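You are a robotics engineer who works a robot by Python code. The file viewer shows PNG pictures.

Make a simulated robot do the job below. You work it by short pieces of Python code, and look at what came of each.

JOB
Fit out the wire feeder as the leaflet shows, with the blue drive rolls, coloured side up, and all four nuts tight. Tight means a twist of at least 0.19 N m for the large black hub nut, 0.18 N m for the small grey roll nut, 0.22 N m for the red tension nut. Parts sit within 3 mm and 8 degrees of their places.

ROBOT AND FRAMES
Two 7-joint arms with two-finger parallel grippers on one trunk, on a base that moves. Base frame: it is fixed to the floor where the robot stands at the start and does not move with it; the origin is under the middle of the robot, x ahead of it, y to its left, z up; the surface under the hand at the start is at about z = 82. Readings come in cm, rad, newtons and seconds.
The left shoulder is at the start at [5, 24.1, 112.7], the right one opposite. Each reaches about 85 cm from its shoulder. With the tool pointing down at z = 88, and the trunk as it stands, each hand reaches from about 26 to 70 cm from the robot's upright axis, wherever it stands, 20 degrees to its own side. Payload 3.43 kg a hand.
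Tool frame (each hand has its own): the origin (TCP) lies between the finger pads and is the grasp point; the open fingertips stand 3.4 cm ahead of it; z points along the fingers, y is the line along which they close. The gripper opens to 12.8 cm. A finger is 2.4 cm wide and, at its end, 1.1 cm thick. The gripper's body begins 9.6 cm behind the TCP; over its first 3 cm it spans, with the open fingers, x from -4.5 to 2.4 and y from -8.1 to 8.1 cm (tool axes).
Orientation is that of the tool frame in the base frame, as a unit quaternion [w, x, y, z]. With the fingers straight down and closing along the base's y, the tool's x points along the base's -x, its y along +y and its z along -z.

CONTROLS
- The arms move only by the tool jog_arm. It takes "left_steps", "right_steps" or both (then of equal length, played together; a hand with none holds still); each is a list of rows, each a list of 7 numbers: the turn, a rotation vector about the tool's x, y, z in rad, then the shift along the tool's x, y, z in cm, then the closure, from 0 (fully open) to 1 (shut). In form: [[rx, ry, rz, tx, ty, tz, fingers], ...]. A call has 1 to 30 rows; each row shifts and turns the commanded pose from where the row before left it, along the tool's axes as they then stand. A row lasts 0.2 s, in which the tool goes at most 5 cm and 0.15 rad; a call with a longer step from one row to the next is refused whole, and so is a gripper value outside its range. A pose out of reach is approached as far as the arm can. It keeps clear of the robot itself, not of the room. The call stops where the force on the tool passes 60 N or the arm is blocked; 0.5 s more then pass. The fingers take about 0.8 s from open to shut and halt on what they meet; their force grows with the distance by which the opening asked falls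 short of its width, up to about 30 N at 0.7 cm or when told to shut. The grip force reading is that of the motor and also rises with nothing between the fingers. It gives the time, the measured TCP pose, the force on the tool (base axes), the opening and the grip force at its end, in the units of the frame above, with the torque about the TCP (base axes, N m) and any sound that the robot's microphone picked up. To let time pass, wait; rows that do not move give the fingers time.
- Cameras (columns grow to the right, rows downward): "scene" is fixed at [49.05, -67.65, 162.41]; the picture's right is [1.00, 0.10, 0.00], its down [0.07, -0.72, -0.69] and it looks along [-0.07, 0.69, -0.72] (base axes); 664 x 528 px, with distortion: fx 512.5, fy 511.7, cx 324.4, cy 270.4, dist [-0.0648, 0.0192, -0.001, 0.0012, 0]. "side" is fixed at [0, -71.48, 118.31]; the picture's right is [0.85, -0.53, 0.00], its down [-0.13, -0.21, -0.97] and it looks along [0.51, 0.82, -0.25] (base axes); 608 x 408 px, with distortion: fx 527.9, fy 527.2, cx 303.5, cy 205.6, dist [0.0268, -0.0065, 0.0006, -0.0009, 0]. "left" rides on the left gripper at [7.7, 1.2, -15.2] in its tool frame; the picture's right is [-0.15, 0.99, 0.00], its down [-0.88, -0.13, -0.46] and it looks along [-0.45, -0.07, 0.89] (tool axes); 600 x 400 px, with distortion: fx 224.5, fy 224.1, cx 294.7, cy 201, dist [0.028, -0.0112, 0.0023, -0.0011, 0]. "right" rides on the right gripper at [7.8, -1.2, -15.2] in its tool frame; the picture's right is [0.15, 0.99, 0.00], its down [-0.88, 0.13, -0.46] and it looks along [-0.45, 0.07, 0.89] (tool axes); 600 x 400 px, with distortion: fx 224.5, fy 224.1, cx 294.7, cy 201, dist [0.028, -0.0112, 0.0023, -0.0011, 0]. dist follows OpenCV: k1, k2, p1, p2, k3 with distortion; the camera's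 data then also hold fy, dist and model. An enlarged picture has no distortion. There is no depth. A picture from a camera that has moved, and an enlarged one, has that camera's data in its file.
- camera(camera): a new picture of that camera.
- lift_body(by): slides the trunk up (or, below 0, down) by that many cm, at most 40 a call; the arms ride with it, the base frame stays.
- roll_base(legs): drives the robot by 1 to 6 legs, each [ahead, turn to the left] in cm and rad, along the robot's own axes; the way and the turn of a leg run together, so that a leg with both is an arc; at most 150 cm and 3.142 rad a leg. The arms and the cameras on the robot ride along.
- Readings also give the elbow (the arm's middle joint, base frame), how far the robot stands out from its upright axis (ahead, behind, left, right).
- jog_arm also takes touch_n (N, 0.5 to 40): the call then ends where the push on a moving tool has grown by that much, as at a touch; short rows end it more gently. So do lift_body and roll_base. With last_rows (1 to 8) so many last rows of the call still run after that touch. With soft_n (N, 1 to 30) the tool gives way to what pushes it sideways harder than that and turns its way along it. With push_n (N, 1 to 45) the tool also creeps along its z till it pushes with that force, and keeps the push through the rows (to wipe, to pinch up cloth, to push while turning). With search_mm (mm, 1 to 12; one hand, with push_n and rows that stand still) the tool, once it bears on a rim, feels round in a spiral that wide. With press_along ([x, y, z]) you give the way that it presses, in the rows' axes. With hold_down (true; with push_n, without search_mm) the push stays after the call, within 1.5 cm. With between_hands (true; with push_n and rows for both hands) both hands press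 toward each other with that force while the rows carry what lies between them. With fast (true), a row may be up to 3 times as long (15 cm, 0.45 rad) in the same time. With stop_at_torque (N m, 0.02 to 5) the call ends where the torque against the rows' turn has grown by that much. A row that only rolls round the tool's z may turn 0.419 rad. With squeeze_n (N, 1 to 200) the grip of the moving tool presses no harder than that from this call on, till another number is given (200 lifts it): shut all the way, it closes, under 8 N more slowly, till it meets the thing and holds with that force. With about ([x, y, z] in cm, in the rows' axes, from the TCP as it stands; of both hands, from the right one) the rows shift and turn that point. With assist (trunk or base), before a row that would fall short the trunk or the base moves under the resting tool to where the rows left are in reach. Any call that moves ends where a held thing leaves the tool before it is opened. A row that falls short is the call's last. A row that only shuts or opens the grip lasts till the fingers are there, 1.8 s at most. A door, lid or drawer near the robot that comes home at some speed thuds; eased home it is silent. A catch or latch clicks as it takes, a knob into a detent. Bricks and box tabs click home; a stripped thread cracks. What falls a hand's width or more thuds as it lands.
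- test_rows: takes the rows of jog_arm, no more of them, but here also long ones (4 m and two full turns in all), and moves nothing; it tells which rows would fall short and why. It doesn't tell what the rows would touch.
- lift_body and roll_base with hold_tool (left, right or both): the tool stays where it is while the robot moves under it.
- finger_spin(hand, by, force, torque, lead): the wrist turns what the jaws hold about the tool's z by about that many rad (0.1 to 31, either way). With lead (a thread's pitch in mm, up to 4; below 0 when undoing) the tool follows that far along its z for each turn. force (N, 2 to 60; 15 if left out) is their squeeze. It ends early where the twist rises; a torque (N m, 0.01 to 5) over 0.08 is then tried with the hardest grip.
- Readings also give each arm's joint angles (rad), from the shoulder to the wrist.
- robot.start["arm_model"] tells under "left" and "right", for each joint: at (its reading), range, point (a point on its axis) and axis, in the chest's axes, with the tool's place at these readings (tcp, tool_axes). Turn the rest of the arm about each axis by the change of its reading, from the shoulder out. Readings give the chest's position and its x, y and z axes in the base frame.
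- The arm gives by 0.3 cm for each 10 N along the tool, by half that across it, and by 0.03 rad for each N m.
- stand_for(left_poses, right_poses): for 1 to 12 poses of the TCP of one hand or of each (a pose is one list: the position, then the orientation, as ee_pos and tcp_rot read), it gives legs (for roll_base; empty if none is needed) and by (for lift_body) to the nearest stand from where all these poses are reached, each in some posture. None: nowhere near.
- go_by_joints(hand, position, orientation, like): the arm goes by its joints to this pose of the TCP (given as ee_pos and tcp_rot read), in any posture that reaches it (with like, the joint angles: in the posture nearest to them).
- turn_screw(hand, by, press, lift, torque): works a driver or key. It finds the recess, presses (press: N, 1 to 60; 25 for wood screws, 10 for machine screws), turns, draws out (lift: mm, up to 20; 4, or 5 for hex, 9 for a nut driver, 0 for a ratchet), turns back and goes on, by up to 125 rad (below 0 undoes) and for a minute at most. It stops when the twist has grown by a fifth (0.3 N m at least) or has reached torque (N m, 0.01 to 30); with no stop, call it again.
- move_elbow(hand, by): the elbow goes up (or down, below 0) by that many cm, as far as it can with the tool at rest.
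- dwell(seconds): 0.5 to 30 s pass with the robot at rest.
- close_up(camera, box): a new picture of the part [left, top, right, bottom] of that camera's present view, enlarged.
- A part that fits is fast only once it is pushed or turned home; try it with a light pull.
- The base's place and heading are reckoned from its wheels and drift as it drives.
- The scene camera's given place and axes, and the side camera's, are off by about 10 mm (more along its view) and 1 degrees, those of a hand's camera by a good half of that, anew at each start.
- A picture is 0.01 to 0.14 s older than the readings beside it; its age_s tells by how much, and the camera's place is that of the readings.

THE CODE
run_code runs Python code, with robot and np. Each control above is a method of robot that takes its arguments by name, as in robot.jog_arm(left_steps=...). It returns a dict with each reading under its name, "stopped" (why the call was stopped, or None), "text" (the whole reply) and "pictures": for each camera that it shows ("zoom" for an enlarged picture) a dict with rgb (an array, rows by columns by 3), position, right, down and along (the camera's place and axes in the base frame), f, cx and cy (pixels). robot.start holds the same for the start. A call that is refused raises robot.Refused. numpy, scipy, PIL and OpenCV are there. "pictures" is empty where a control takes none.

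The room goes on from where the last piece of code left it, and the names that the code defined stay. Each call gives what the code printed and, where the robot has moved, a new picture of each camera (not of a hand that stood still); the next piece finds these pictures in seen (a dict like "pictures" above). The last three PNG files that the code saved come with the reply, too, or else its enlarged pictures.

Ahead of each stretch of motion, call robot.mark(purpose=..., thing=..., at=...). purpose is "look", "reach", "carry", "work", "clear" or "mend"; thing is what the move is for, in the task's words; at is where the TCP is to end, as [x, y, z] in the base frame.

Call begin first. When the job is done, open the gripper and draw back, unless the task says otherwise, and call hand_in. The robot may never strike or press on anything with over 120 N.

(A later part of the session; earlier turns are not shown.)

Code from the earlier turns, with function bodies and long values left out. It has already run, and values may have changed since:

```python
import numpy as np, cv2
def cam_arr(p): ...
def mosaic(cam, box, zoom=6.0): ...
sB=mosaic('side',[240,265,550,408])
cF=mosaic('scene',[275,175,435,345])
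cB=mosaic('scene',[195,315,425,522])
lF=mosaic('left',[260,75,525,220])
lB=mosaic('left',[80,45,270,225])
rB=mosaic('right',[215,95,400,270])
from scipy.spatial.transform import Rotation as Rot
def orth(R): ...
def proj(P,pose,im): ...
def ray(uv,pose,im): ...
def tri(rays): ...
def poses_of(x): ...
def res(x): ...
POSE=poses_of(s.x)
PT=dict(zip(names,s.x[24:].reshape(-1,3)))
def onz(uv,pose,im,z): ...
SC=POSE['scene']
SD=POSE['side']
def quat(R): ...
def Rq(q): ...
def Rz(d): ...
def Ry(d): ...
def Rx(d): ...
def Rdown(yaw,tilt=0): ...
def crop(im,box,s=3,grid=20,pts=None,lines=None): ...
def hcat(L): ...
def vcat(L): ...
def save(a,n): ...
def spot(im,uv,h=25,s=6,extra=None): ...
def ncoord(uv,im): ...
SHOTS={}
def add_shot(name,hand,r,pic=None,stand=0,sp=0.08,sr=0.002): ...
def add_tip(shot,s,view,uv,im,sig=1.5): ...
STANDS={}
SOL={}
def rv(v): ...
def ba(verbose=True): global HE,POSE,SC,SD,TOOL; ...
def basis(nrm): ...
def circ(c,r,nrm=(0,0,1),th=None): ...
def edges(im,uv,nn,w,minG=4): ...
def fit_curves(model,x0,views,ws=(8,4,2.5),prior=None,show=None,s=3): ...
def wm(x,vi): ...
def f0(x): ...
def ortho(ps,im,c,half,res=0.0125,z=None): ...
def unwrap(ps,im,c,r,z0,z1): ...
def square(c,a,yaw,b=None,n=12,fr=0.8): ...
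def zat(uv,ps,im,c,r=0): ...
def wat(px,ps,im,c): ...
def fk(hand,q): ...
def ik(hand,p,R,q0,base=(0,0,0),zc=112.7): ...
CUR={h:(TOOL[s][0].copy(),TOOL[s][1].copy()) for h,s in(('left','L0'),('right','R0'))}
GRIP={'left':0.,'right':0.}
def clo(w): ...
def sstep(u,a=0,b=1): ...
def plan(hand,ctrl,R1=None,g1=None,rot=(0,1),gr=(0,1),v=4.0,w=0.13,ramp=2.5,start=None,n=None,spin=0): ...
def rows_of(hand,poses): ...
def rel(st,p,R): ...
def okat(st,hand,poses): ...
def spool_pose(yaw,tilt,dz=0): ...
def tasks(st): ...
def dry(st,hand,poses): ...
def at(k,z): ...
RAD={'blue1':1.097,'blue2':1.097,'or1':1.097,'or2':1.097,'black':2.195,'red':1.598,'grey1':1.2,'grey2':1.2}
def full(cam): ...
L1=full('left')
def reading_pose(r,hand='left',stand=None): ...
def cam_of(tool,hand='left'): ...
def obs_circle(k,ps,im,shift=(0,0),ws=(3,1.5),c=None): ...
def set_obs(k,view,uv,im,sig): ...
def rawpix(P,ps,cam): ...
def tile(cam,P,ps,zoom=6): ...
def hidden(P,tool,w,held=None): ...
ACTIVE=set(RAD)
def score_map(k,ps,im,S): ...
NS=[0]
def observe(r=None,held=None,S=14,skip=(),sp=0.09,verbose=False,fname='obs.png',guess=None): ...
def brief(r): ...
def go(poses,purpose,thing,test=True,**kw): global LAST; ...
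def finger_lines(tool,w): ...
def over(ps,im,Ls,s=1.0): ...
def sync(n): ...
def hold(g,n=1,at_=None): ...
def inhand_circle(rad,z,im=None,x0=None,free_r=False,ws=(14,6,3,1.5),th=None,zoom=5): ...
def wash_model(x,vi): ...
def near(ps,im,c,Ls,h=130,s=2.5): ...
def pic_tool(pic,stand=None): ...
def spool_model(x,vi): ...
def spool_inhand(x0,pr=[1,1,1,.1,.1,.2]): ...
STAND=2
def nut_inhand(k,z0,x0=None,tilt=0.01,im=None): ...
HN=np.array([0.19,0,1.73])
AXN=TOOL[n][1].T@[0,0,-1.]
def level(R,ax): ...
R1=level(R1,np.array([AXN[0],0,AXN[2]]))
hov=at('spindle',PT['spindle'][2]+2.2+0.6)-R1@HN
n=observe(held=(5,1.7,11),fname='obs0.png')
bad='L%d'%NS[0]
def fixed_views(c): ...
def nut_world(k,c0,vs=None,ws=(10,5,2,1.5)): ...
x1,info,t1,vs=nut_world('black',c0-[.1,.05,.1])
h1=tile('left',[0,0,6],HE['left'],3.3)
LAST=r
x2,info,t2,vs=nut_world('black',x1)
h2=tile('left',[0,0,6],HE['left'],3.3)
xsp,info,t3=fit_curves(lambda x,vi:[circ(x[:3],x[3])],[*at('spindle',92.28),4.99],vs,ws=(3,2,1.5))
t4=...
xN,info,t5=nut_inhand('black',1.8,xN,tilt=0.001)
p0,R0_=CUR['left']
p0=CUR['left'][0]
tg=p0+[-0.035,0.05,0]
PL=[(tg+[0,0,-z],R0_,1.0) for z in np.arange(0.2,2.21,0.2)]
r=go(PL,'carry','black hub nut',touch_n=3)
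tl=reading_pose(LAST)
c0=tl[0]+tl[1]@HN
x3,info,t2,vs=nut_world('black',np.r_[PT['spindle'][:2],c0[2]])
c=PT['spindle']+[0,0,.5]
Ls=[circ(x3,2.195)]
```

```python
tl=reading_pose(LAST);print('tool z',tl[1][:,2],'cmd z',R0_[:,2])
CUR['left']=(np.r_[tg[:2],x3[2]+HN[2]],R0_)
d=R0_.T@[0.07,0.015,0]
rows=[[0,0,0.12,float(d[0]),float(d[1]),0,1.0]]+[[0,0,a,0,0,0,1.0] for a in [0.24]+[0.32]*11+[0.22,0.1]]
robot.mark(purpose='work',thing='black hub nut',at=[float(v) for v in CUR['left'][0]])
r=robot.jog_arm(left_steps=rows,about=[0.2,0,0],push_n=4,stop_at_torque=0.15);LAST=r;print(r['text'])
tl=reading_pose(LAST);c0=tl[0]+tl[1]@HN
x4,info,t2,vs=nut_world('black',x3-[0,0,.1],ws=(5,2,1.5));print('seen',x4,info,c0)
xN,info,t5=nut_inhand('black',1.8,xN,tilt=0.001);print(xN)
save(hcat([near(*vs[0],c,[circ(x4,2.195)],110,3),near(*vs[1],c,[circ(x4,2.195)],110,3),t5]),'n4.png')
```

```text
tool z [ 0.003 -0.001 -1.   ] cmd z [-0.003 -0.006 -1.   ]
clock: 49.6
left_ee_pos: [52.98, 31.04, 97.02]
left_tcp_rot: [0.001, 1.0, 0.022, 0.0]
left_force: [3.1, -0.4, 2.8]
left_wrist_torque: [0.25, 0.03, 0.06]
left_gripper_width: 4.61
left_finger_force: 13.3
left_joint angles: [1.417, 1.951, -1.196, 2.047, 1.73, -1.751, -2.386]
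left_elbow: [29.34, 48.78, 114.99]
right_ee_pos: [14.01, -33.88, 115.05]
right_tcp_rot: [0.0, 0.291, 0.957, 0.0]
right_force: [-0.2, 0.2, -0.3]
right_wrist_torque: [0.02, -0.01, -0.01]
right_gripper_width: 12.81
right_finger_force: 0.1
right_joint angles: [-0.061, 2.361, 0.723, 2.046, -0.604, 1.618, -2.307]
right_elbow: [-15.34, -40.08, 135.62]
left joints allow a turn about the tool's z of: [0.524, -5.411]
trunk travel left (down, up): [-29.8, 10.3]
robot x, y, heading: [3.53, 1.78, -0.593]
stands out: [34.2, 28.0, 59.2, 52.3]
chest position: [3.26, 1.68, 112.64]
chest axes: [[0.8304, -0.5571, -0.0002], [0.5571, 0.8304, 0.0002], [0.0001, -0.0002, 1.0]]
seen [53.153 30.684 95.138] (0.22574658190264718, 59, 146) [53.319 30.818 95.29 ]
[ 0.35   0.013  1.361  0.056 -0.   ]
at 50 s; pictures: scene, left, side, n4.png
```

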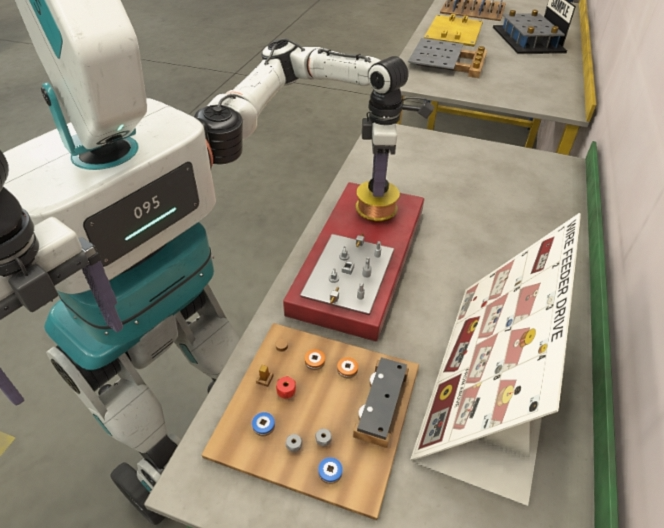

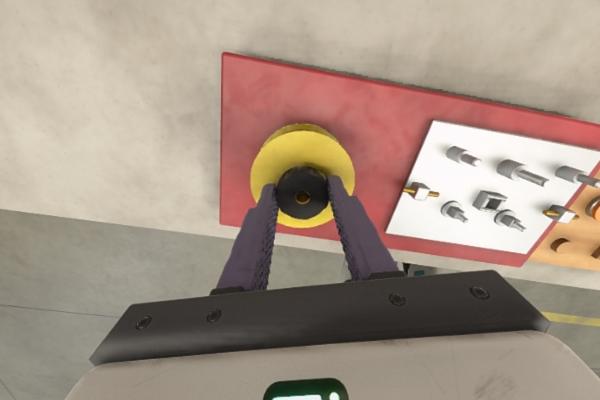

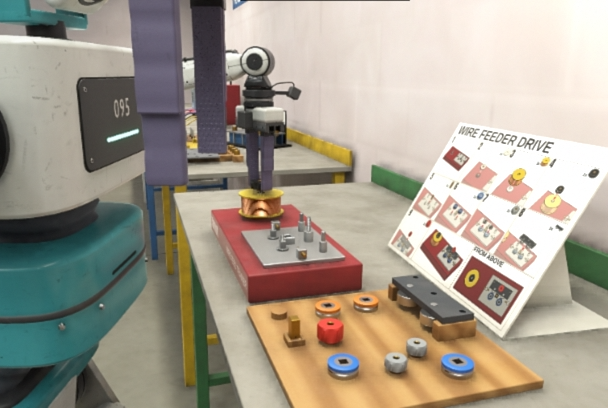

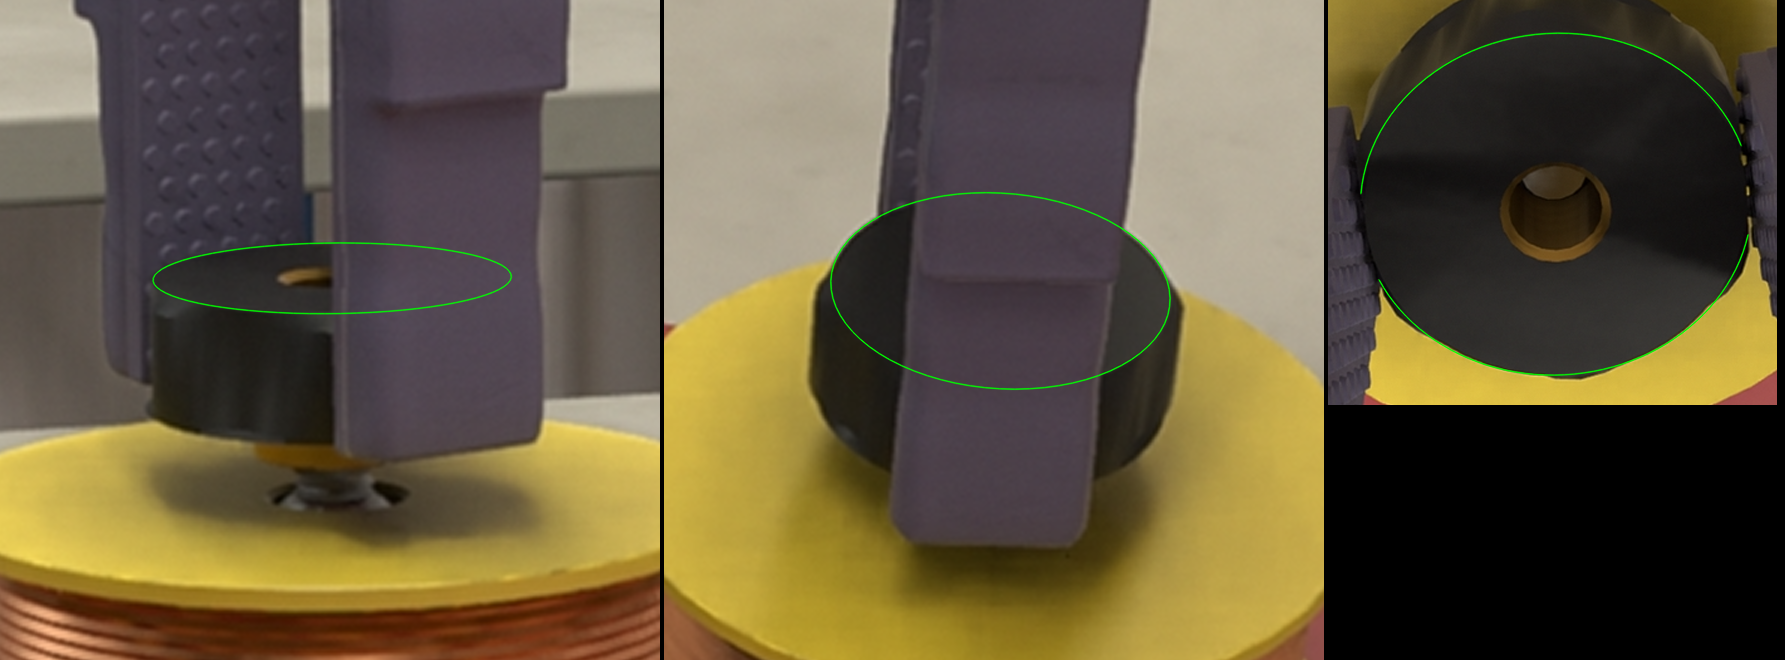

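```python
Rc=R0_@rv([0,0,4.2]);pc=np.r_[tg[:2],x4[2]+HN[2]]+[0.07,0.015,0]+R0_@[0.2,0,0]-Rc@[0.2,0,0]
CUR['left']=(pc,Rc)
def yaw_of(R): return np.degrees(np.arctan2(-R[0,1],R[1,1]))
print(yaw_of(Rc),pc)
Rl=level(Rc,[0,0,1.]);pn=pc+Rc@[0.2,0,0]+[0.04,0,0.08];go_=clo(5.6)
PL=[(pc,Rc,go_),(pn,Rl@rv([0,0,-0.13]),go_)]
for a in np.cumsum([0.28]+[0.4]*6+[0.24,0.09]): PL.append((pn,Rl@rv([0,0,-0.13-a]),go_))
def clean(rows): return [[0.0 if abs(v)<1e-7 else v for v in row] for row in rows]
_rows_of=rows_of
def rows_of(hand,poses): return clean(_rows_of(hand,poses))
r=go(PL,'work','black hub nut')
xN,info,t5=nut_inhand('black',1.8,None,tilt=0.0001);print(xN,info)
x4,info,t2,vs=nut_world('black',x4,ws=(5,2,1.5));print('seen',x4,info)
save(hcat([t2,t5]),'n5.png')
```

```text
-177.64167159011805 [53.041 30.698 96.87 ]
t 53.1 stopped None pos [53.379 30.763 96.92 ] -cmd [ 0.097  0.057 -0.029] drot [ 0.004 -0.229  0.094] F [-0.2, 0.0, 0.3] T [-0.04, 0.02, 0.0] w 5.59 gf 0.1 q [1.267, 1.974, -1.1, 2.047, 1.759, -1.682, 0.749] chest z 112.75
  >> left joints allow a turn about the tool's z of: [3.665, -2.269]
[ 0.031 -0.01   1.705  0.    -0.   ] (0.12617768348045, 96, 100)
seen [53.153 30.672 95.142] (0.2321602989571036, 57, 146)
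at 53 s; pictures: scene, left, side, n5.png
```

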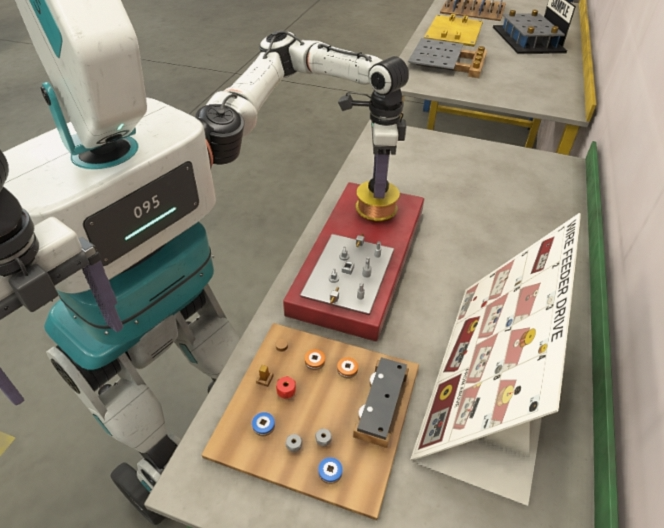

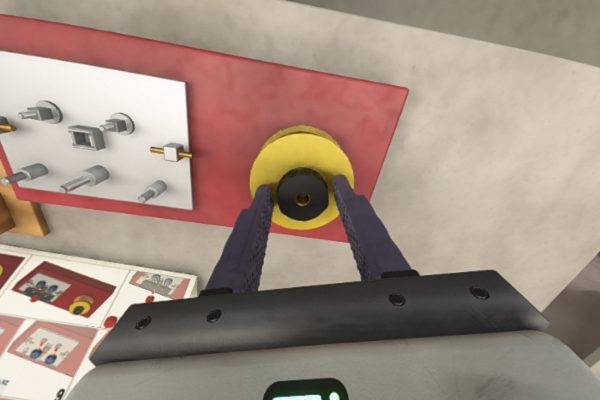

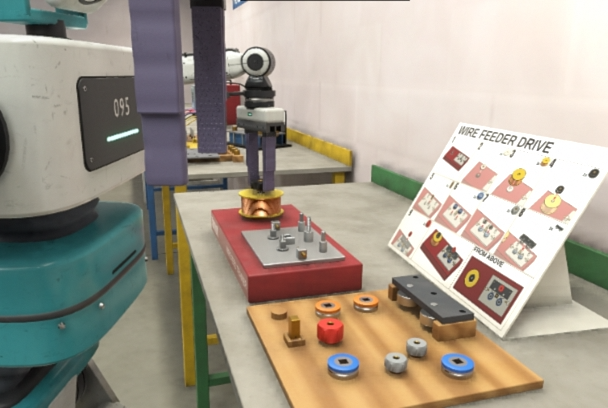

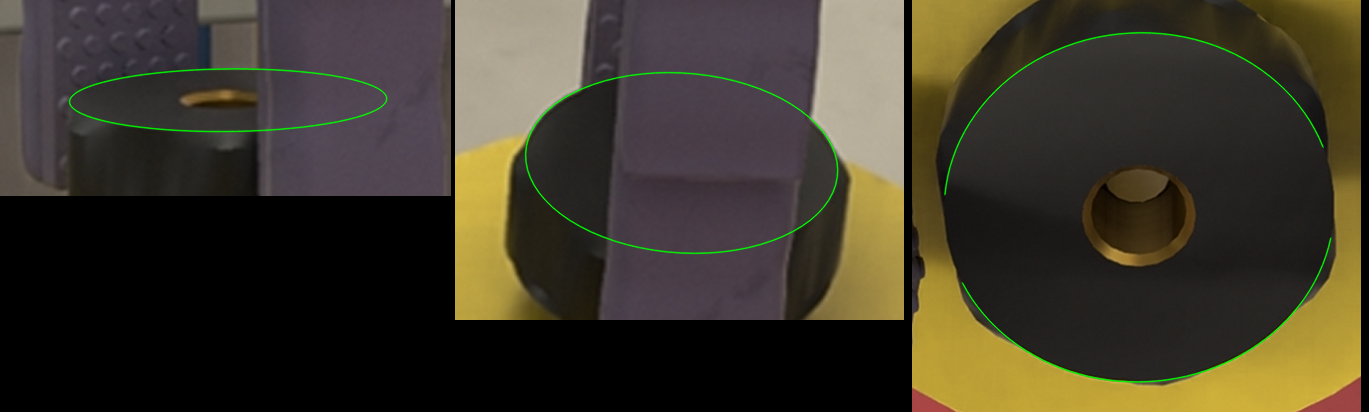

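```python
robot.mark(purpose='work',thing='black hub nut',at=[float(v) for v in CUR['left'][0]-[0,0,0.55]])
r=robot.finger_spin(hand='left',by=28,force=13,torque=0.27,lead=1.5);LAST=r;print(r['text']);print([k for k in r if not k.startswith(('left_','right_'))])
xN,info,t5=nut_inhand('black',1.8,None,tilt=0.0001);print(xN,info)
x5,info,t2,vs=nut_world('black',x4-[0,0,.5],ws=(6,2,1.5));print('seen',x5,info)
save(hcat([near(*vs[0],c,[circ(x5,2.195)],110,3),near(*vs[1],c,[circ(x5,2.195)],110,3),t5]),'n6.png')
```

```text
clock: 108.9
left_ee_pos: [53.17, 30.86, 96.3]
left_tcp_rot: [0.002, 0.384, 0.923, 0.002]
left_force: [-0.4, -0.7, 0.2]
left_mean force: [-0.12, 0.01, -0.34]
left_wrist_torque: [0.0, -0.04, 0.02]
left_gripper_width: 6.97
left_finger_force: 0.0
left_joint angles: [0.752, 2.138, -0.845, 2.053, 1.923, -1.381, -0.162]
left_elbow: [27.93, 46.83, 124.77]
right_ee_pos: [14.01, -33.85, 115.06]
right_tcp_rot: [0.0, 0.291, 0.957, 0.0]
right_force: [0.5, 0.1, -0.4]
right_mean force: [0.01, 0.27, 0.24]
right_wrist_torque: [-0.02, -0.03, -0.03]
right_gripper_width: 12.81
right_finger_force: 0.1
right_joint angles: [-0.063, 2.361, 0.723, 2.047, -0.604, 1.616, -2.307]
right_elbow: [-15.24, -39.97, 135.68]
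trunk travel left (down, up): [-29.9, 10.2]
robot x, y, heading: [3.53, 1.78, -0.593]
stands out: [33.6, 28.0, 58.8, 52.3]
chest position: [3.31, 1.69, 112.75]
chest axes: [[0.8305, -0.557, 0.0], [0.557, 0.8305, 0.0], [0.0, 0.0, 1.0]]
fingers rolled: 20.647
strokes: 9
stopped: the twist at the wrist rose to the torque asked for
['stopped', 'text', 'clock', 'trunk travel left (down, up)', 'robot x, y, heading', 'stands out', 'chest position', 'chest axes', 'fingers rolled', 'strokes', 'pictures']
[ 0.048  0.006  1.632  0.    -0.   ] (0.17562118933116966, 78, 100)
seen [53.158 30.696 94.639] (0.12447921358762734, 77, 146)
at 109 s; pictures: scene, left, side, n6.png
```

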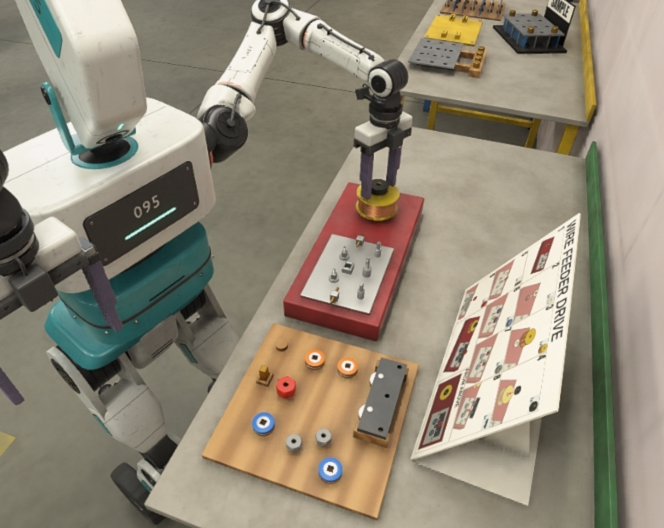

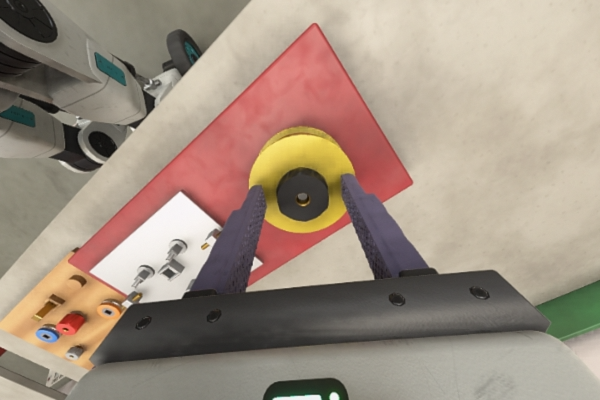

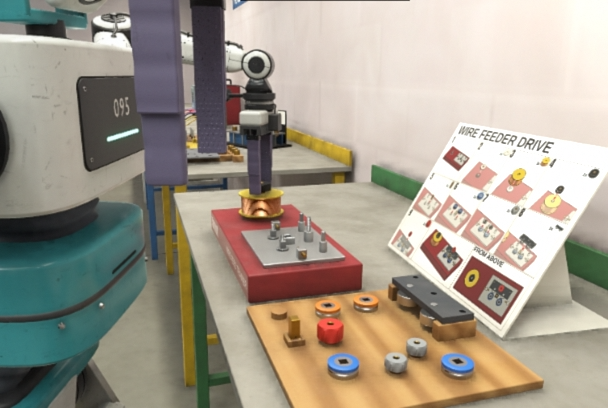

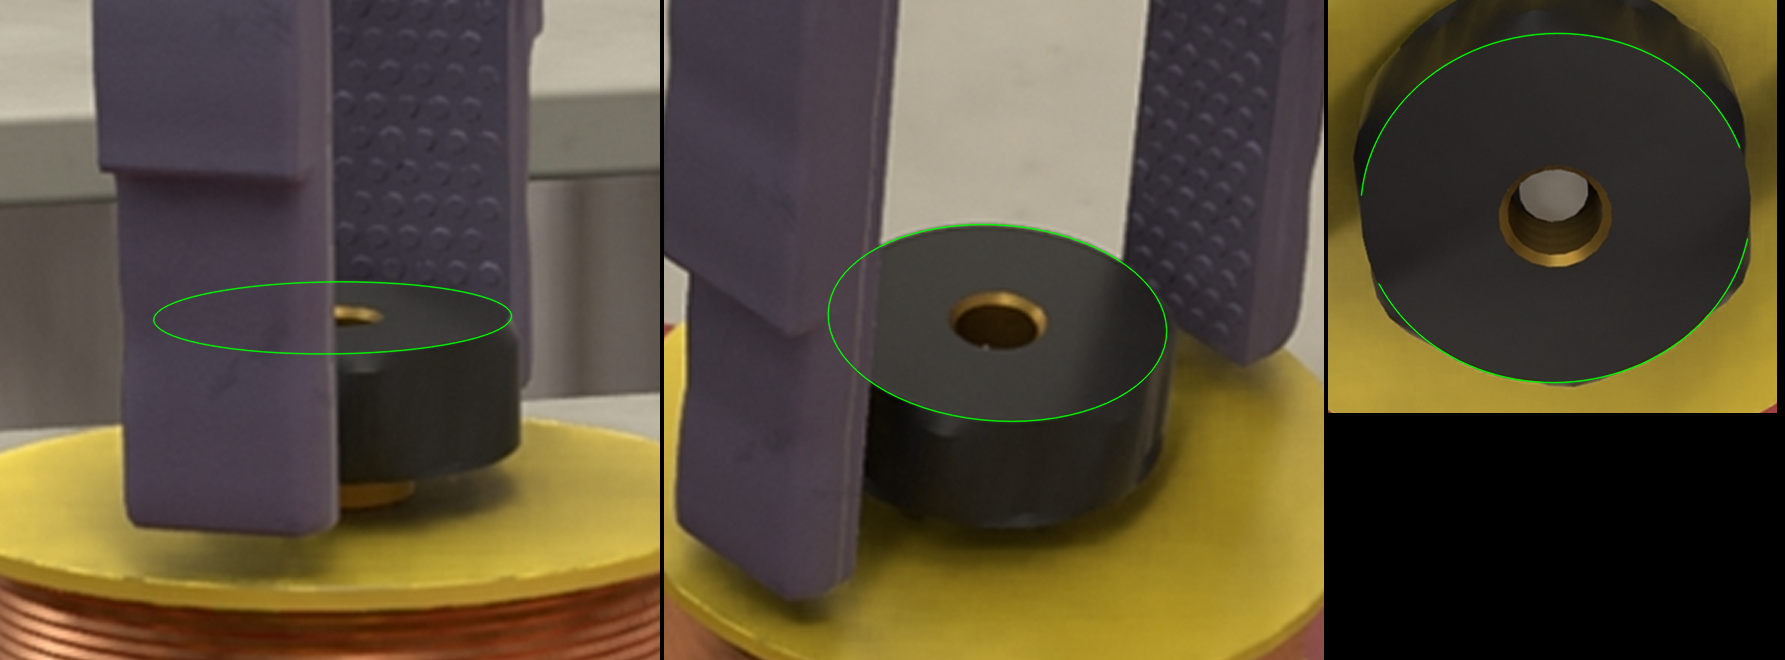

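```python
tl=reading_pose(LAST);Rc=level(tl[1],[0,0,1.]);CUR['left']=(x5-Rc@xN[:3]+[0.03,0,0.03],Rc);GRIP['left']=clo(6.97)
p0=CUR['left'][0]
YF=-np.mean([np.degrees(np.arctan2(*(PT[a]-PT[b])[:2])) for a,b in(('pinA','pinB'),('shaft1','shaft2'),('h1','h3'))]);print(YF);U=Rz(YF)@[1,0,0];V=Rz(YF)@[0,1,0]
RG=Rdown(YF-90)
VB=[(SD,sB),(SC,cB),(POSE['L0'],lB),(POSE['R0'],rB)]
xG,info,t=fit_curves(lambda x,vi:square(x[:3],x[3],x[4],x[5]),[*PT['guide']+[0,0,.05],1.01,-15,1.2],VB+[(POSE['L1'],L1)],ws=(2,1.5));print(xG,info)
preG=xG[:3]+[0,0,3.4+1.0]
r=go(plan('left',[p0+[0,0,2],p0+[0,-0.5,3.2]],ramp=1.5,v=3),'clear','black hub nut')
p1=CUR['left'][0]
PL=plan('left',[p1+[-1,-14,2],preG+[7,12,10],preG+[0,0,3],preG],RG,clo(2.6),rot=(0.05,0.8),gr=(0.1,0.7))
r=go(PL,'reach','brass guide')
n=observe()
print('guide in tool',TOOL[n][1].T@(xG[:3]-TOOL[n][0]))
```

```text
-14.875442345486631
[ 33.413 -16.325  86.728   1.009 -14.946   1.204] (0.08424226160969453, 225, 240)
t 109.9 stopped None pos [53.276 30.274 99.75 ] -cmd [0.059 0.115 0.249] drot [ 0.378 -0.284  0.   ] F [-0.2, -0.2, 0.1] T [0.02, 0.03, -0.01] w 6.97 gf 0.0 q [0.749, 2.145, -0.74, 2.026, 1.974, -1.473, -0.155] chest z 112.75
  >> left joints allow a turn about the tool's z of: [2.793, -3.491]
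Traceback (most recent call last):
  File "code48", line 12, in <module>
    r=go(PL,'reach','brass guide')
  File "code25", line 18, in go
    if 'every row' not in t: raise RuntimeError(t)
                             ^^^^^^^^^^^^^^^^^^^^^
RuntimeError: left hand would fall short: row 14, 15, 16 (row 14: joint 1, 2 at its end (1 is at the shoulder); short by 3.1 cm and 0.0 rad; another posture of the arm reaches the last pose; with assist the robot looks for a place from which the rows are in reach)
at 110 s; pictures: scene, left, side
```

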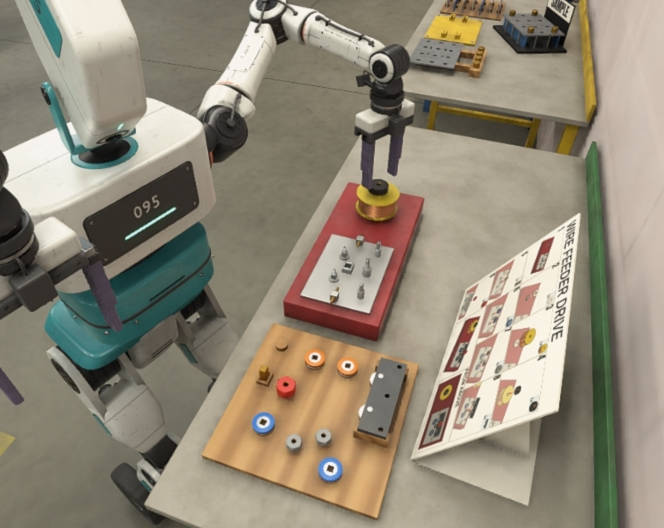

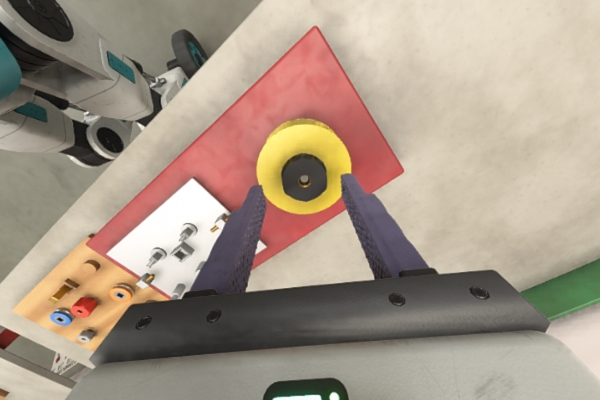

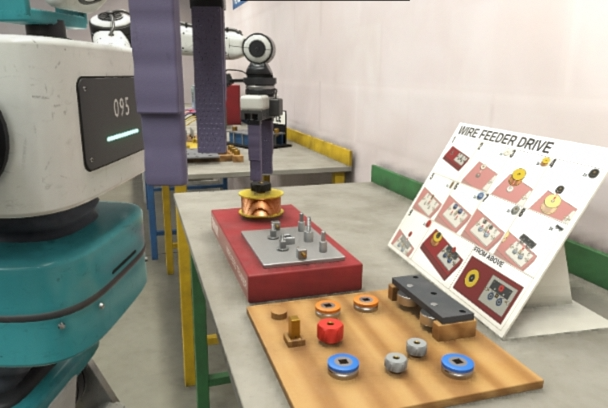

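```python
def base_now(r=None):
    r=LAST if r is None else r
    e=SOL['stand',STAND];Q=rv([0,0,e[2]]);c=STANDS[STAND];p=Q@(np.array(r['chest position'])-c)+c+[e[0],e[1],0]
    a=r['chest axes'][0];return (p[0],p[1],np.degrees(np.arctan2(a[1],a[0])+e[2]))
BASE=base_now();print(BASE)
def fkw(q):
    p,R,pts=fk('left',q);B=Rz(BASE[2]);o=np.array([BASE[0],BASE[1],112.7]);return B@p+o,B@R,B@pts[3]+o
q0=np.array(LAST['left_joint angles'])
for z in (96,98):
    q1,e,el=ik('left',np.r_[xG[:2],z],RG,np.array([1.9,0.3,-1.65,1.97,1.7,-1.6,0.4]),BASE);print(q1,e,el)
    for u in np.linspace(0,1,11):
        p,R,el=fkw(q0+(q1-q0)*u);print('  tip',p+R[:,2]*3.4,'tilt',np.round(np.degrees(np.arccos(-R[2,2])),1),'elbow',el)
```

```text
(np.float64(3.318778835037716), np.float64(1.7026331457344583), np.float64(-34.12358131046563))
[ 1.82   0.321 -1.594  1.934  1.811 -1.54   0.371] 2.0835002879275438e-05 [ 49.531   9.056 120.05 ]
  tip [53.353 30.197 96.14 ] tilt 0.4 elbow [ 28.033  46.405 125.209]
  tip [53.515 24.794 92.94 ] tilt 7.8 elbow [ 31.549  46.984 120.593]
  tip [53.218 18.635 90.823] tilt 14.5 elbow [ 35.422  46.099 116.503]
  tip [52.3   12.16  89.763] tilt 19.6 elbow [ 39.429  43.847 113.249]
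  tip [50.679  5.797 89.601] tilt 22.8 elbow [ 43.304  40.401 111.058]
  tip [48.368 -0.087 90.081] tilt 24.0 elbow [ 46.763  35.988 110.058]
  tip [45.489 -5.21  90.896] tilt 23.1 elbow [ 49.525  30.877 110.269]
  tip [42.258 -9.403 91.749] tilt 20.2 elbow [ 51.341  25.356 111.601]
  tip [ 38.959 -12.607  92.397] tilt 15.2 elbow [ 52.015  19.709 113.865]
  tip [ 35.91  -14.871  92.691] tilt 8.4 elbow [ 51.424  14.2   116.791]
  tip [ 33.413 -16.325  92.6  ] tilt 0.0 elbow [ 49.531   9.056 120.05 ]
[ 1.851  0.321 -1.562  1.916  1.853 -1.572  0.362] 2.717978808129659e-05 [ 49.313   9.19  121.008]
  tip [53.353 30.197 96.14 ] tilt 0.4 elbow [ 28.033  46.405 125.209]
  tip [53.536 24.72  93.127] tilt 8.0 elbow [ 31.529  46.996 120.577]
  tip [53.271 18.515 91.226] tilt 14.8 elbow [ 35.402  46.11  116.494]
  tip [52.393 12.021 90.402] tilt 20.0 elbow [ 39.425  43.849 113.278]
  tip [50.809  5.661 90.481] tilt 23.3 elbow [ 43.322  40.39  111.16 ]
  tip [48.527 -0.203 91.197] tilt 24.6 elbow [ 46.798  35.967 110.269]
  tip [45.663 -5.299 92.237] tilt 23.7 elbow [ 49.562  30.855 110.618]
  tip [42.427 -9.463 93.295] tilt 20.6 elbow [ 51.357  25.347 112.109]
  tip [ 39.1   -12.642  94.123] tilt 15.6 elbow [ 51.982  19.73  114.538]
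  tip [ 35.995 -14.886  94.569] tilt 8.6 elbow [ 51.312  14.269 117.619]
  tip [ 33.413 -16.325  94.6  ] tilt 0.0 elbow [ 49.313   9.19  121.008]
at 110 s; pictures: none, as the robot has not moved
```

```python
robot.mark(purpose='reach',thing='brass guide',at=[float(v) for v in preG])
r=robot.move_elbow(hand='left',by=-13);LAST=r;brief(r);print(r['left_elbow'])
tl=reading_pose(LAST);CUR['left']=(CUR['left'][0],rv(0.5*Rot.from_matrix(tl[1]@CUR['left'][1].T).as_rotvec())@CUR['left'][1])
PL=plan('left',[p1+[-1,-14,2],preG+[7,12,10],preG+[0,0,3],preG],RG,clo(2.6),rot=(0.05,0.8),gr=(0.1,0.7))
r=go(PL,'reach','brass guide')
n=observe()
print('guide in tool',TOOL[n][1].T@(xG[:3]-TOOL[n][0]))
```

```text
t 111.7 stopped None pos [53.286 30.263 99.75 ] -cmd [0.069 0.105 0.249] drot [ 0.228 -0.345  0.   ] F [-0.2, 0.2, 0.4] T [0.01, 0.02, 0.02] w 6.97 gf 0.1 q [1.637, 1.883, -1.26, 2.025, 1.716, -1.913, -0.033] chest z 112.65
[31.08, 48.25, 112.78]
t 115.4 stopped None pos [ 33.572 -16.403  91.08 ] -cmd [ 0.159 -0.078 -0.048] drot [ 0.3   -0.203  0.22 ] F [-0.7, -1.2, -0.4] T [0.03, 0.03, -0.02] w 2.68 gf 0.1 q [1.555, 0.314, -1.494, 1.948, 1.585, -1.649, 0.4] chest z 112.77
  >> left joints allow a turn about the tool's z of: [3.316, -2.618]
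L10 ['grey1', 'grey2', 'h2', 'h3', 'or1', 'or2'] max res 0.39 | tool [ 33.443 -16.419  91.09 ] minus cmd [ 0.03  -0.094 -0.038] rot deg [ 0.379 -0.109  0.148] | vs reading [-0.072  0.003  0.01 ] [ 0.079  0.095 -0.051]
guide in tool [ 0.054 -0.053  4.363]
at 115 s; pictures: scene, left, side, obs.png
```

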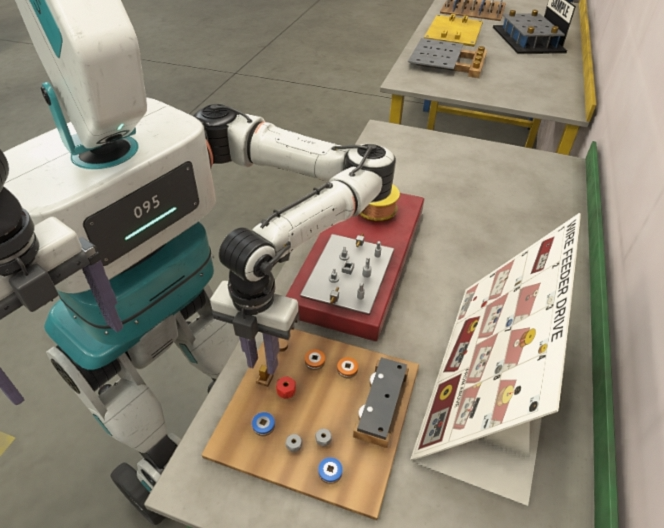

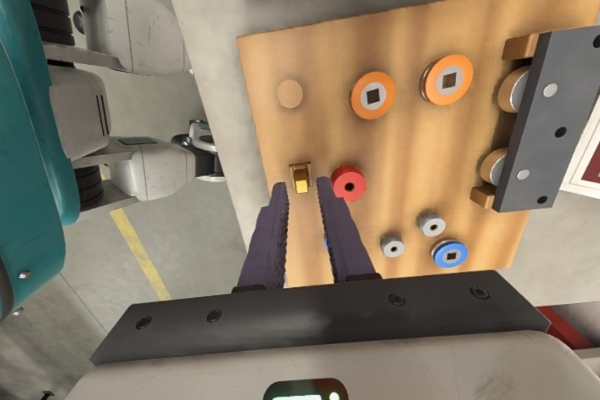

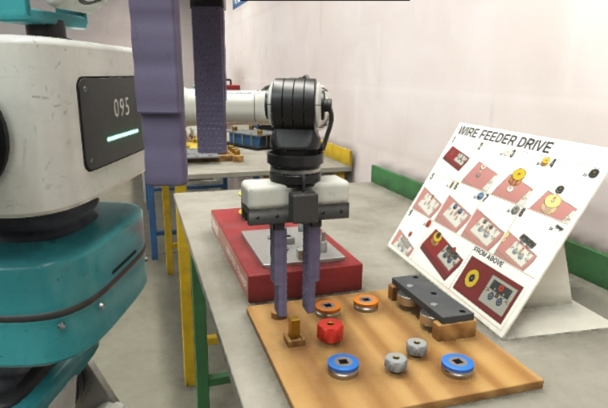

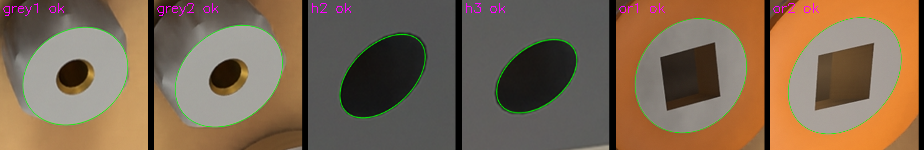

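```python
def blend(n,a=0.5):
    p,R=CUR['left'];q,Q=TOOL[n];CUR['left']=(p+a*(q-p),rv(a*Rot.from_matrix(Q@R.T).as_rotvec())@R)
blend(n,0.5)
g=xG[:3]+[0,0,1.65]
PL=plan('left',[g],RG,clo(2.2),v=1.4,ramp=1.5)
r=go(PL+hold(1.0,1,PL[-1]),'reach','brass guide',squeeze_n=15)
n=observe(held=(0.9,1.6,5.3))
print('guide expected in tool',TOOL[n][1].T@(xG[:3]-TOOL[n][0]))
def guide_inhand(x0):
    im=tile('left',[0.3,0,2.5],HE['left'],6)
    def m(x,vi):
        S=square(x[:3],1.204,x[3],1.009,n=20,fr=.7)
        return S
    x,info,t=fit_curves(m,x0,[(HE['left'],im)],ws=(4,2,1.5),prior=[1,1,.02,5]);return x,info,t,im
e=TOOL[n][1].T@(xG[:3]-TOOL[n][0]);AXG=TOOL[n][1].T@[0,0,-1.]
HG,info,t,img0=guide_inhand([e[0],0,e[2],0]);print(HG,info,AXG);save(hcat([img0['rgb'],t]),'g1.png')
```

```text
t 117.1 stopped None pos [ 33.462 -16.107  88.41 ] -cmd [0.049 0.218 0.032] drot [-0.091 -0.07   0.039] F [-0.3, 0.4, -0.5] T [0.01, 0.03, -0.04] w 1.13 gf 12.2 q [1.508, 0.326, -1.532, 1.965, 1.518, -1.609, 0.401] chest z 112.77
  >> left joints allow a turn about the tool's z of: [3.316, -2.618]
L11 ['grey2', 'h3', 'or1', 'or2'] max res 0.16 | tool [ 33.41  -16.247  88.389] minus cmd [-0.004  0.078  0.011] rot deg [-0.144 -0.109  0.108] | vs reading [ 0.043 -0.136  0.015] [-0.052 -0.039  0.046]
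guide expected in tool [-0.071  0.019  1.661]
[-0.082 -0.006  1.658  0.204] (0.04391194634210908, 84, 80) [ 0.002 -0.002  1.   ]
at 117 s; pictures: scene, left, side, obs.png, g1.png
```

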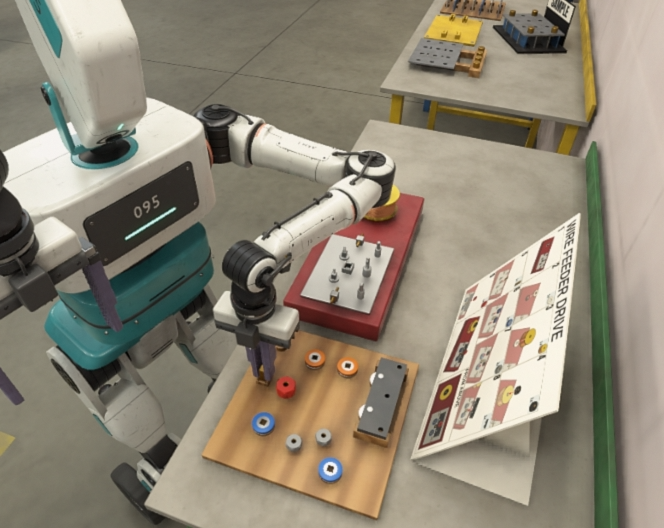

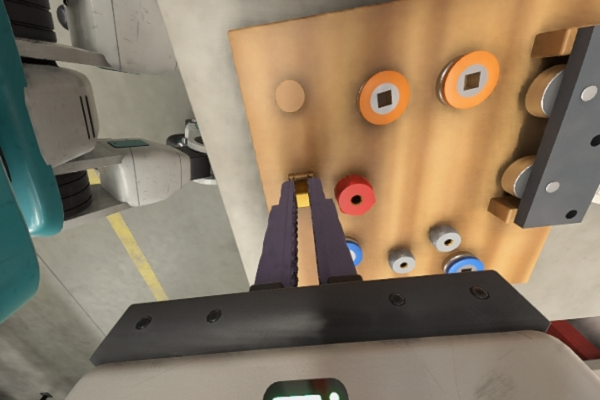

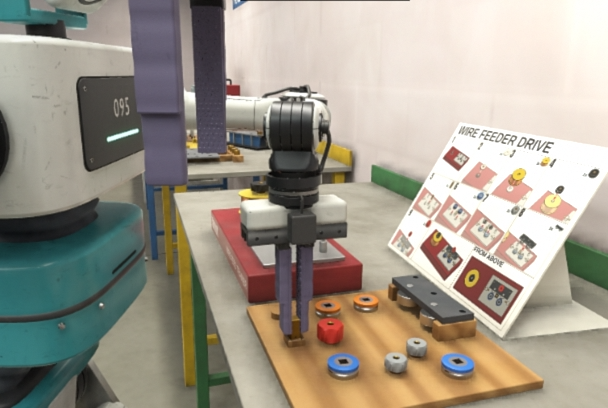

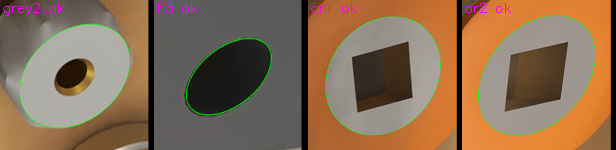

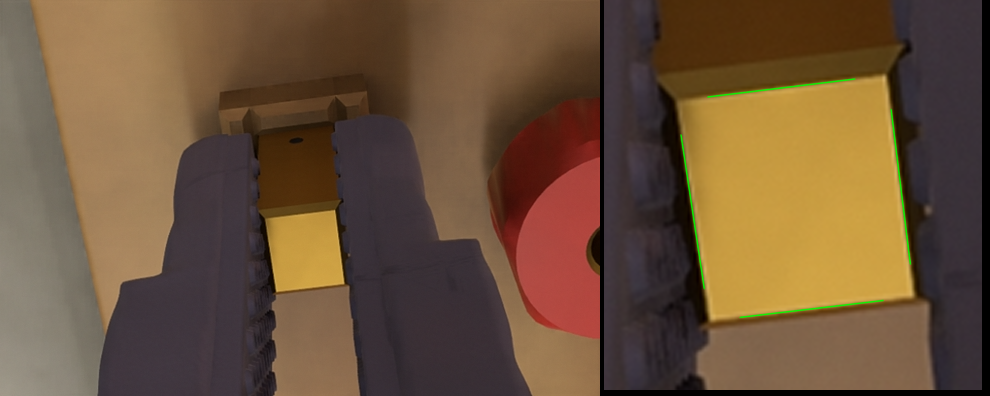

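```python
sk=[tri([ray(a,SC,cF),ray(b,POSE['L0'],lF)]) for a,b in [((400,562),(397,437)),((457.5,575.5),(385.5,501.5)),((477.5,532.5),(457,510))]]
PT['socket']=(sk[0]+sk[2])/2;mid=(PT['shaft1']+PT['shaft2'])/2
print(PT['socket'],[(k,np.round([(PT[k]-mid)@U,(PT[k]-mid)@V],3)) for k in('socket','stud','pinA','pinB','shaft1','spindle')])
blend(n,0.5);p0=CUR['left'][0]
hov=at('socket',89.9+5.26)-RG@[HG[0],0,0]
PL=plan('left',[p0+[0,0,4],p0+[0,0,8],p0+[5,9,12.5],hov+[-1,-2,5],hov+[0,0,2.5],hov],RG,ramp=3)
print(np.array([p for p,_,_ in PL]))
r=go(PL,'carry','brass guide')
n=observe(held=(0.9,1.6,5.3))
HG1,info,t,img1=guide_inhand(HG);print(HG1,info)
tl=TOOL[n];gb=tl[0]+tl[1]@(HG1[:3]+3.6*np.array([AXG[0],0,1]));print('guide bottom',gb,'socket',PT['socket'])
vs=fixed_views(gb)
def sqr(c,a,b,yaw): return np.asarray(c)+np.array([[a,b,0],[a,-b,0],[-a,-b,0],[-a,b,0],[a,b,0]])/2@Rz(yaw).T
Ls=[sqr(gb,1.2,1.4,YF),sqr(PT['socket'],2.06,2.26,YF)]
save(hcat([near(*vs[0],gb,Ls,70,4),near(*vs[1],gb,Ls,70,4),near(POSE[n],img1,gb,Ls,110,2.6)]),'g2.png')
```

```text
[47.295  8.957 88.939] [('socket', array([ 1.91 , -0.003])), ('stud', array([6.003, 0.003])), ('pinA', array([6.601, 6.503])), ('pinB', array([ 6.6  , -6.499])), ('shaft1', array([0.001, 3.5  ])), ('spindle', array([ 2.011, 22.512]))]
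[[ 33.411 -16.286  89.032]
 [ 33.423 -16.264  90.977]
 [ 33.648 -15.861  94.173]
 [ 34.825 -13.74   97.125]
 [ 36.514 -10.698  98.84 ]
 [ 38.336  -7.41   99.826]
 [ 40.204  -4.032 100.286]
 [ 42.082  -0.628 100.362]
 [ 43.951   2.773 100.102]
 [ 45.774   6.121  99.359]
 [ 47.03    8.482  97.637]
 [ 47.303   9.011  95.807]
 [ 47.315   9.036  95.16 ]]
t 120.0 stopped None pos [47.364  8.967 95.01 ] -cmd [ 0.049 -0.069 -0.15 ] drot [-0.161  0.021  0.062] F [-0.9, 0.5, -1.3] T [0.01, -0.03, 0.01] w 1.13 gf 13.8 q [1.555, 1.342, -1.328, 2.292, 1.719, -1.742, -0.272] chest z 112.87
  >> left joints allow a turn about the tool's z of: [2.618, -3.142]
L12 ['pinA', 'shaft1', 'stud'] max res 0.06 | tool [47.345  8.933 95.111] minus cmd [ 0.029 -0.103 -0.049] rot deg [-0.179  0.012  0.099] | vs reading [ 0.006 -0.066  0.08 ] [-0.019 -0.009  0.033]
[-0.084 -0.003  1.654  0.255] (0.08174550974708142, 64, 80)
guide bottom [47.321  8.843 89.857] socket [47.295  8.957 88.939]
at 120 s; pictures: scene, left, side, obs.png, g2.png
```

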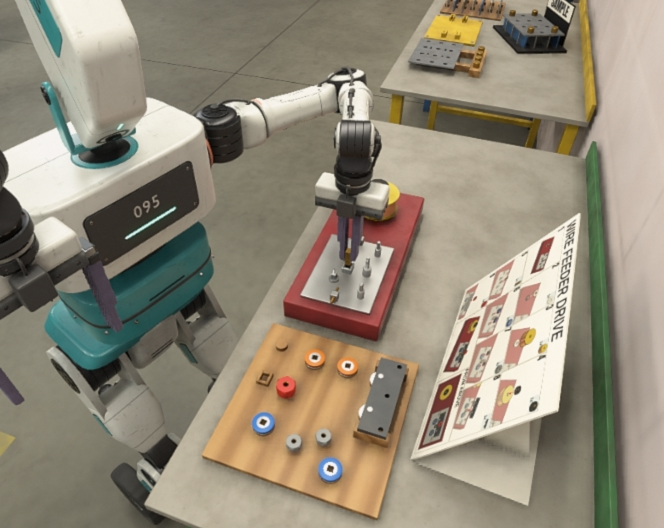

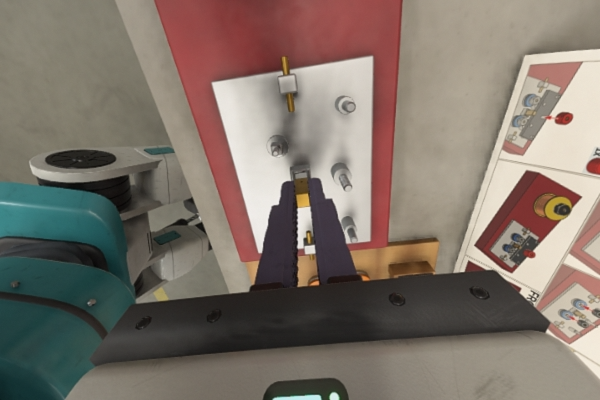

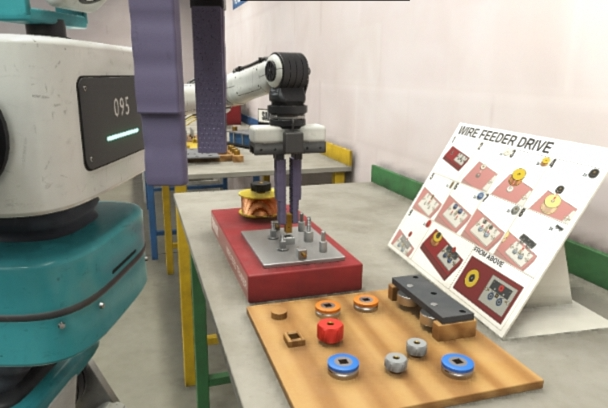

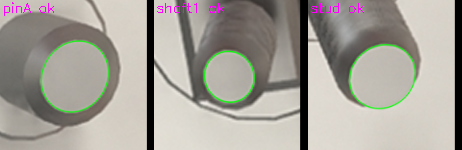

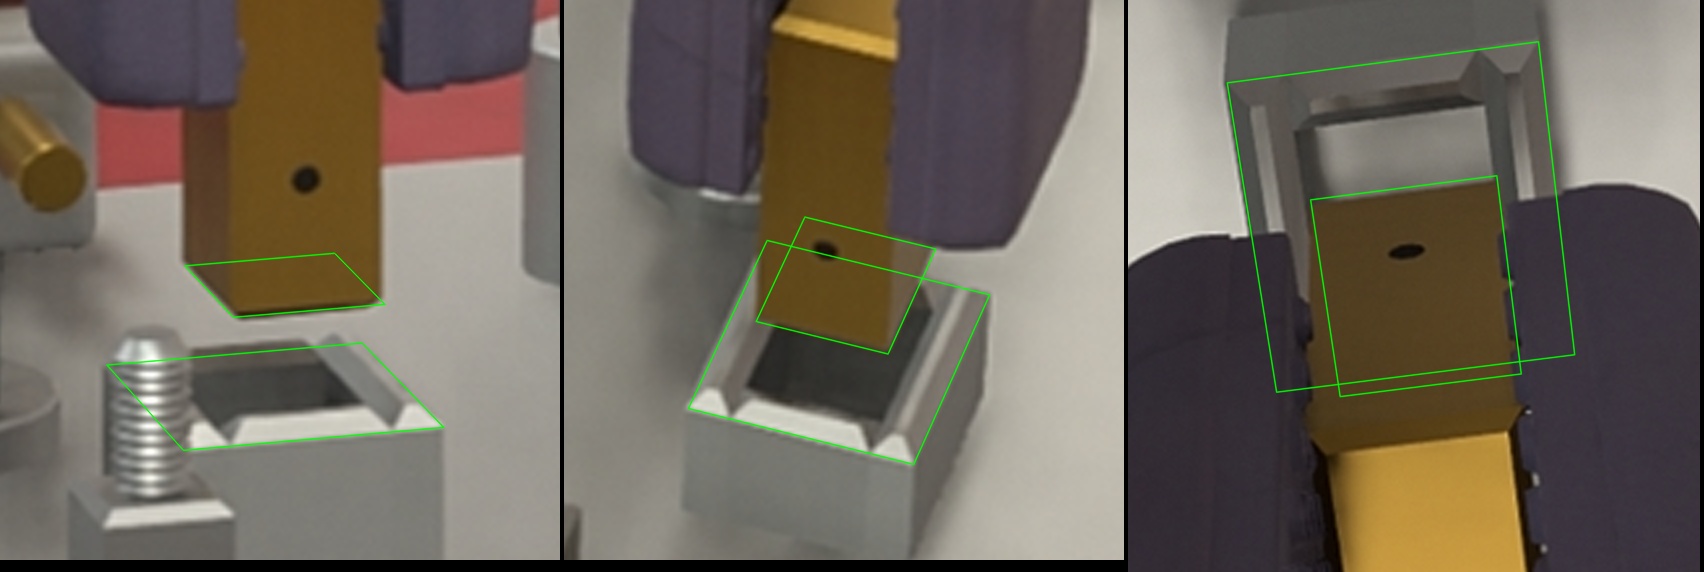

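```python
blend(n,0.0);p0,R0_=CUR['left']
d=np.r_[(PT['socket']-gb)[:2],0]*0.75
CUR['left']=(np.r_[(p0-d)[:2],TOOL[n][0][2]],R0_);tg=np.r_[p0[:2],TOOL[n][0][2]]
PL=[(tg+[0,0,-z],R0_,1.0) for z in np.arange(0.25,2.6,0.25)]
r=go(PL,'carry','brass guide',touch_n=6)
n=observe(held=(0.9,1.6,5.3))
HG1,info,t,img1=guide_inhand(HG);tl=TOOL[n];gb=tl[0]+tl[1]@(HG1[:3]+3.6*np.array([AXG[0],0,1]));print(HG1,'guide bottom',gb,'plate z',PT['c1'][2])
vs=fixed_views(gb);c=gb+[0,0,1.5];Ls=[sqr(gb+[0,0,3.6],1.0,1.2,YF)]
save(hcat([near(*vs[0],c,Ls,90,3),near(*vs[1],c,Ls,90,3),near(POSE[n],img1,c,Ls,130,2.1)]),'g3.png')
```

```text
t 122.8 stopped stopped in row 10 (left hand): the force on the tool changed by as much as was asked; the commanded pose now lies on the row's line, as far along as the tool got pos [47.425  9.081 93.03 ] -cmd [0.109 0.045 0.419] drot [-0.091 -0.07   0.066] F [0.0, 1.2, -0.3] T [0.01, 0.01, -0.02] w 1.13 gf 14.0 q [1.506, 1.356, -1.353, 2.306, 1.663, -1.693, -0.281] chest z 112.87
  >> left joints allow a turn about the tool's z of: [2.618, -3.142]
  >> stopped in row 10 (left hand): the force on the tool changed by as much as was asked; the commanded pose now lies on the row's line, as far along as the tool got
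L13 ['pinA', 'shaft1', 'stud'] max res 0.14 | tool [47.341  9.073 92.94 ] minus cmd [-0.084 -0.008 -0.09 ] rot deg [-0.058 -0.028  0.068] | vs reading [-0.004 -0.01  -0.058] [-0.058 -0.028  0.06 ]
[-0.084 -0.002  1.654  0.227] guide bottom [47.328  8.986 87.687] plate z 87.5782875787534
at 123 s; pictures: scene, left, side, obs.png, g3.png
```

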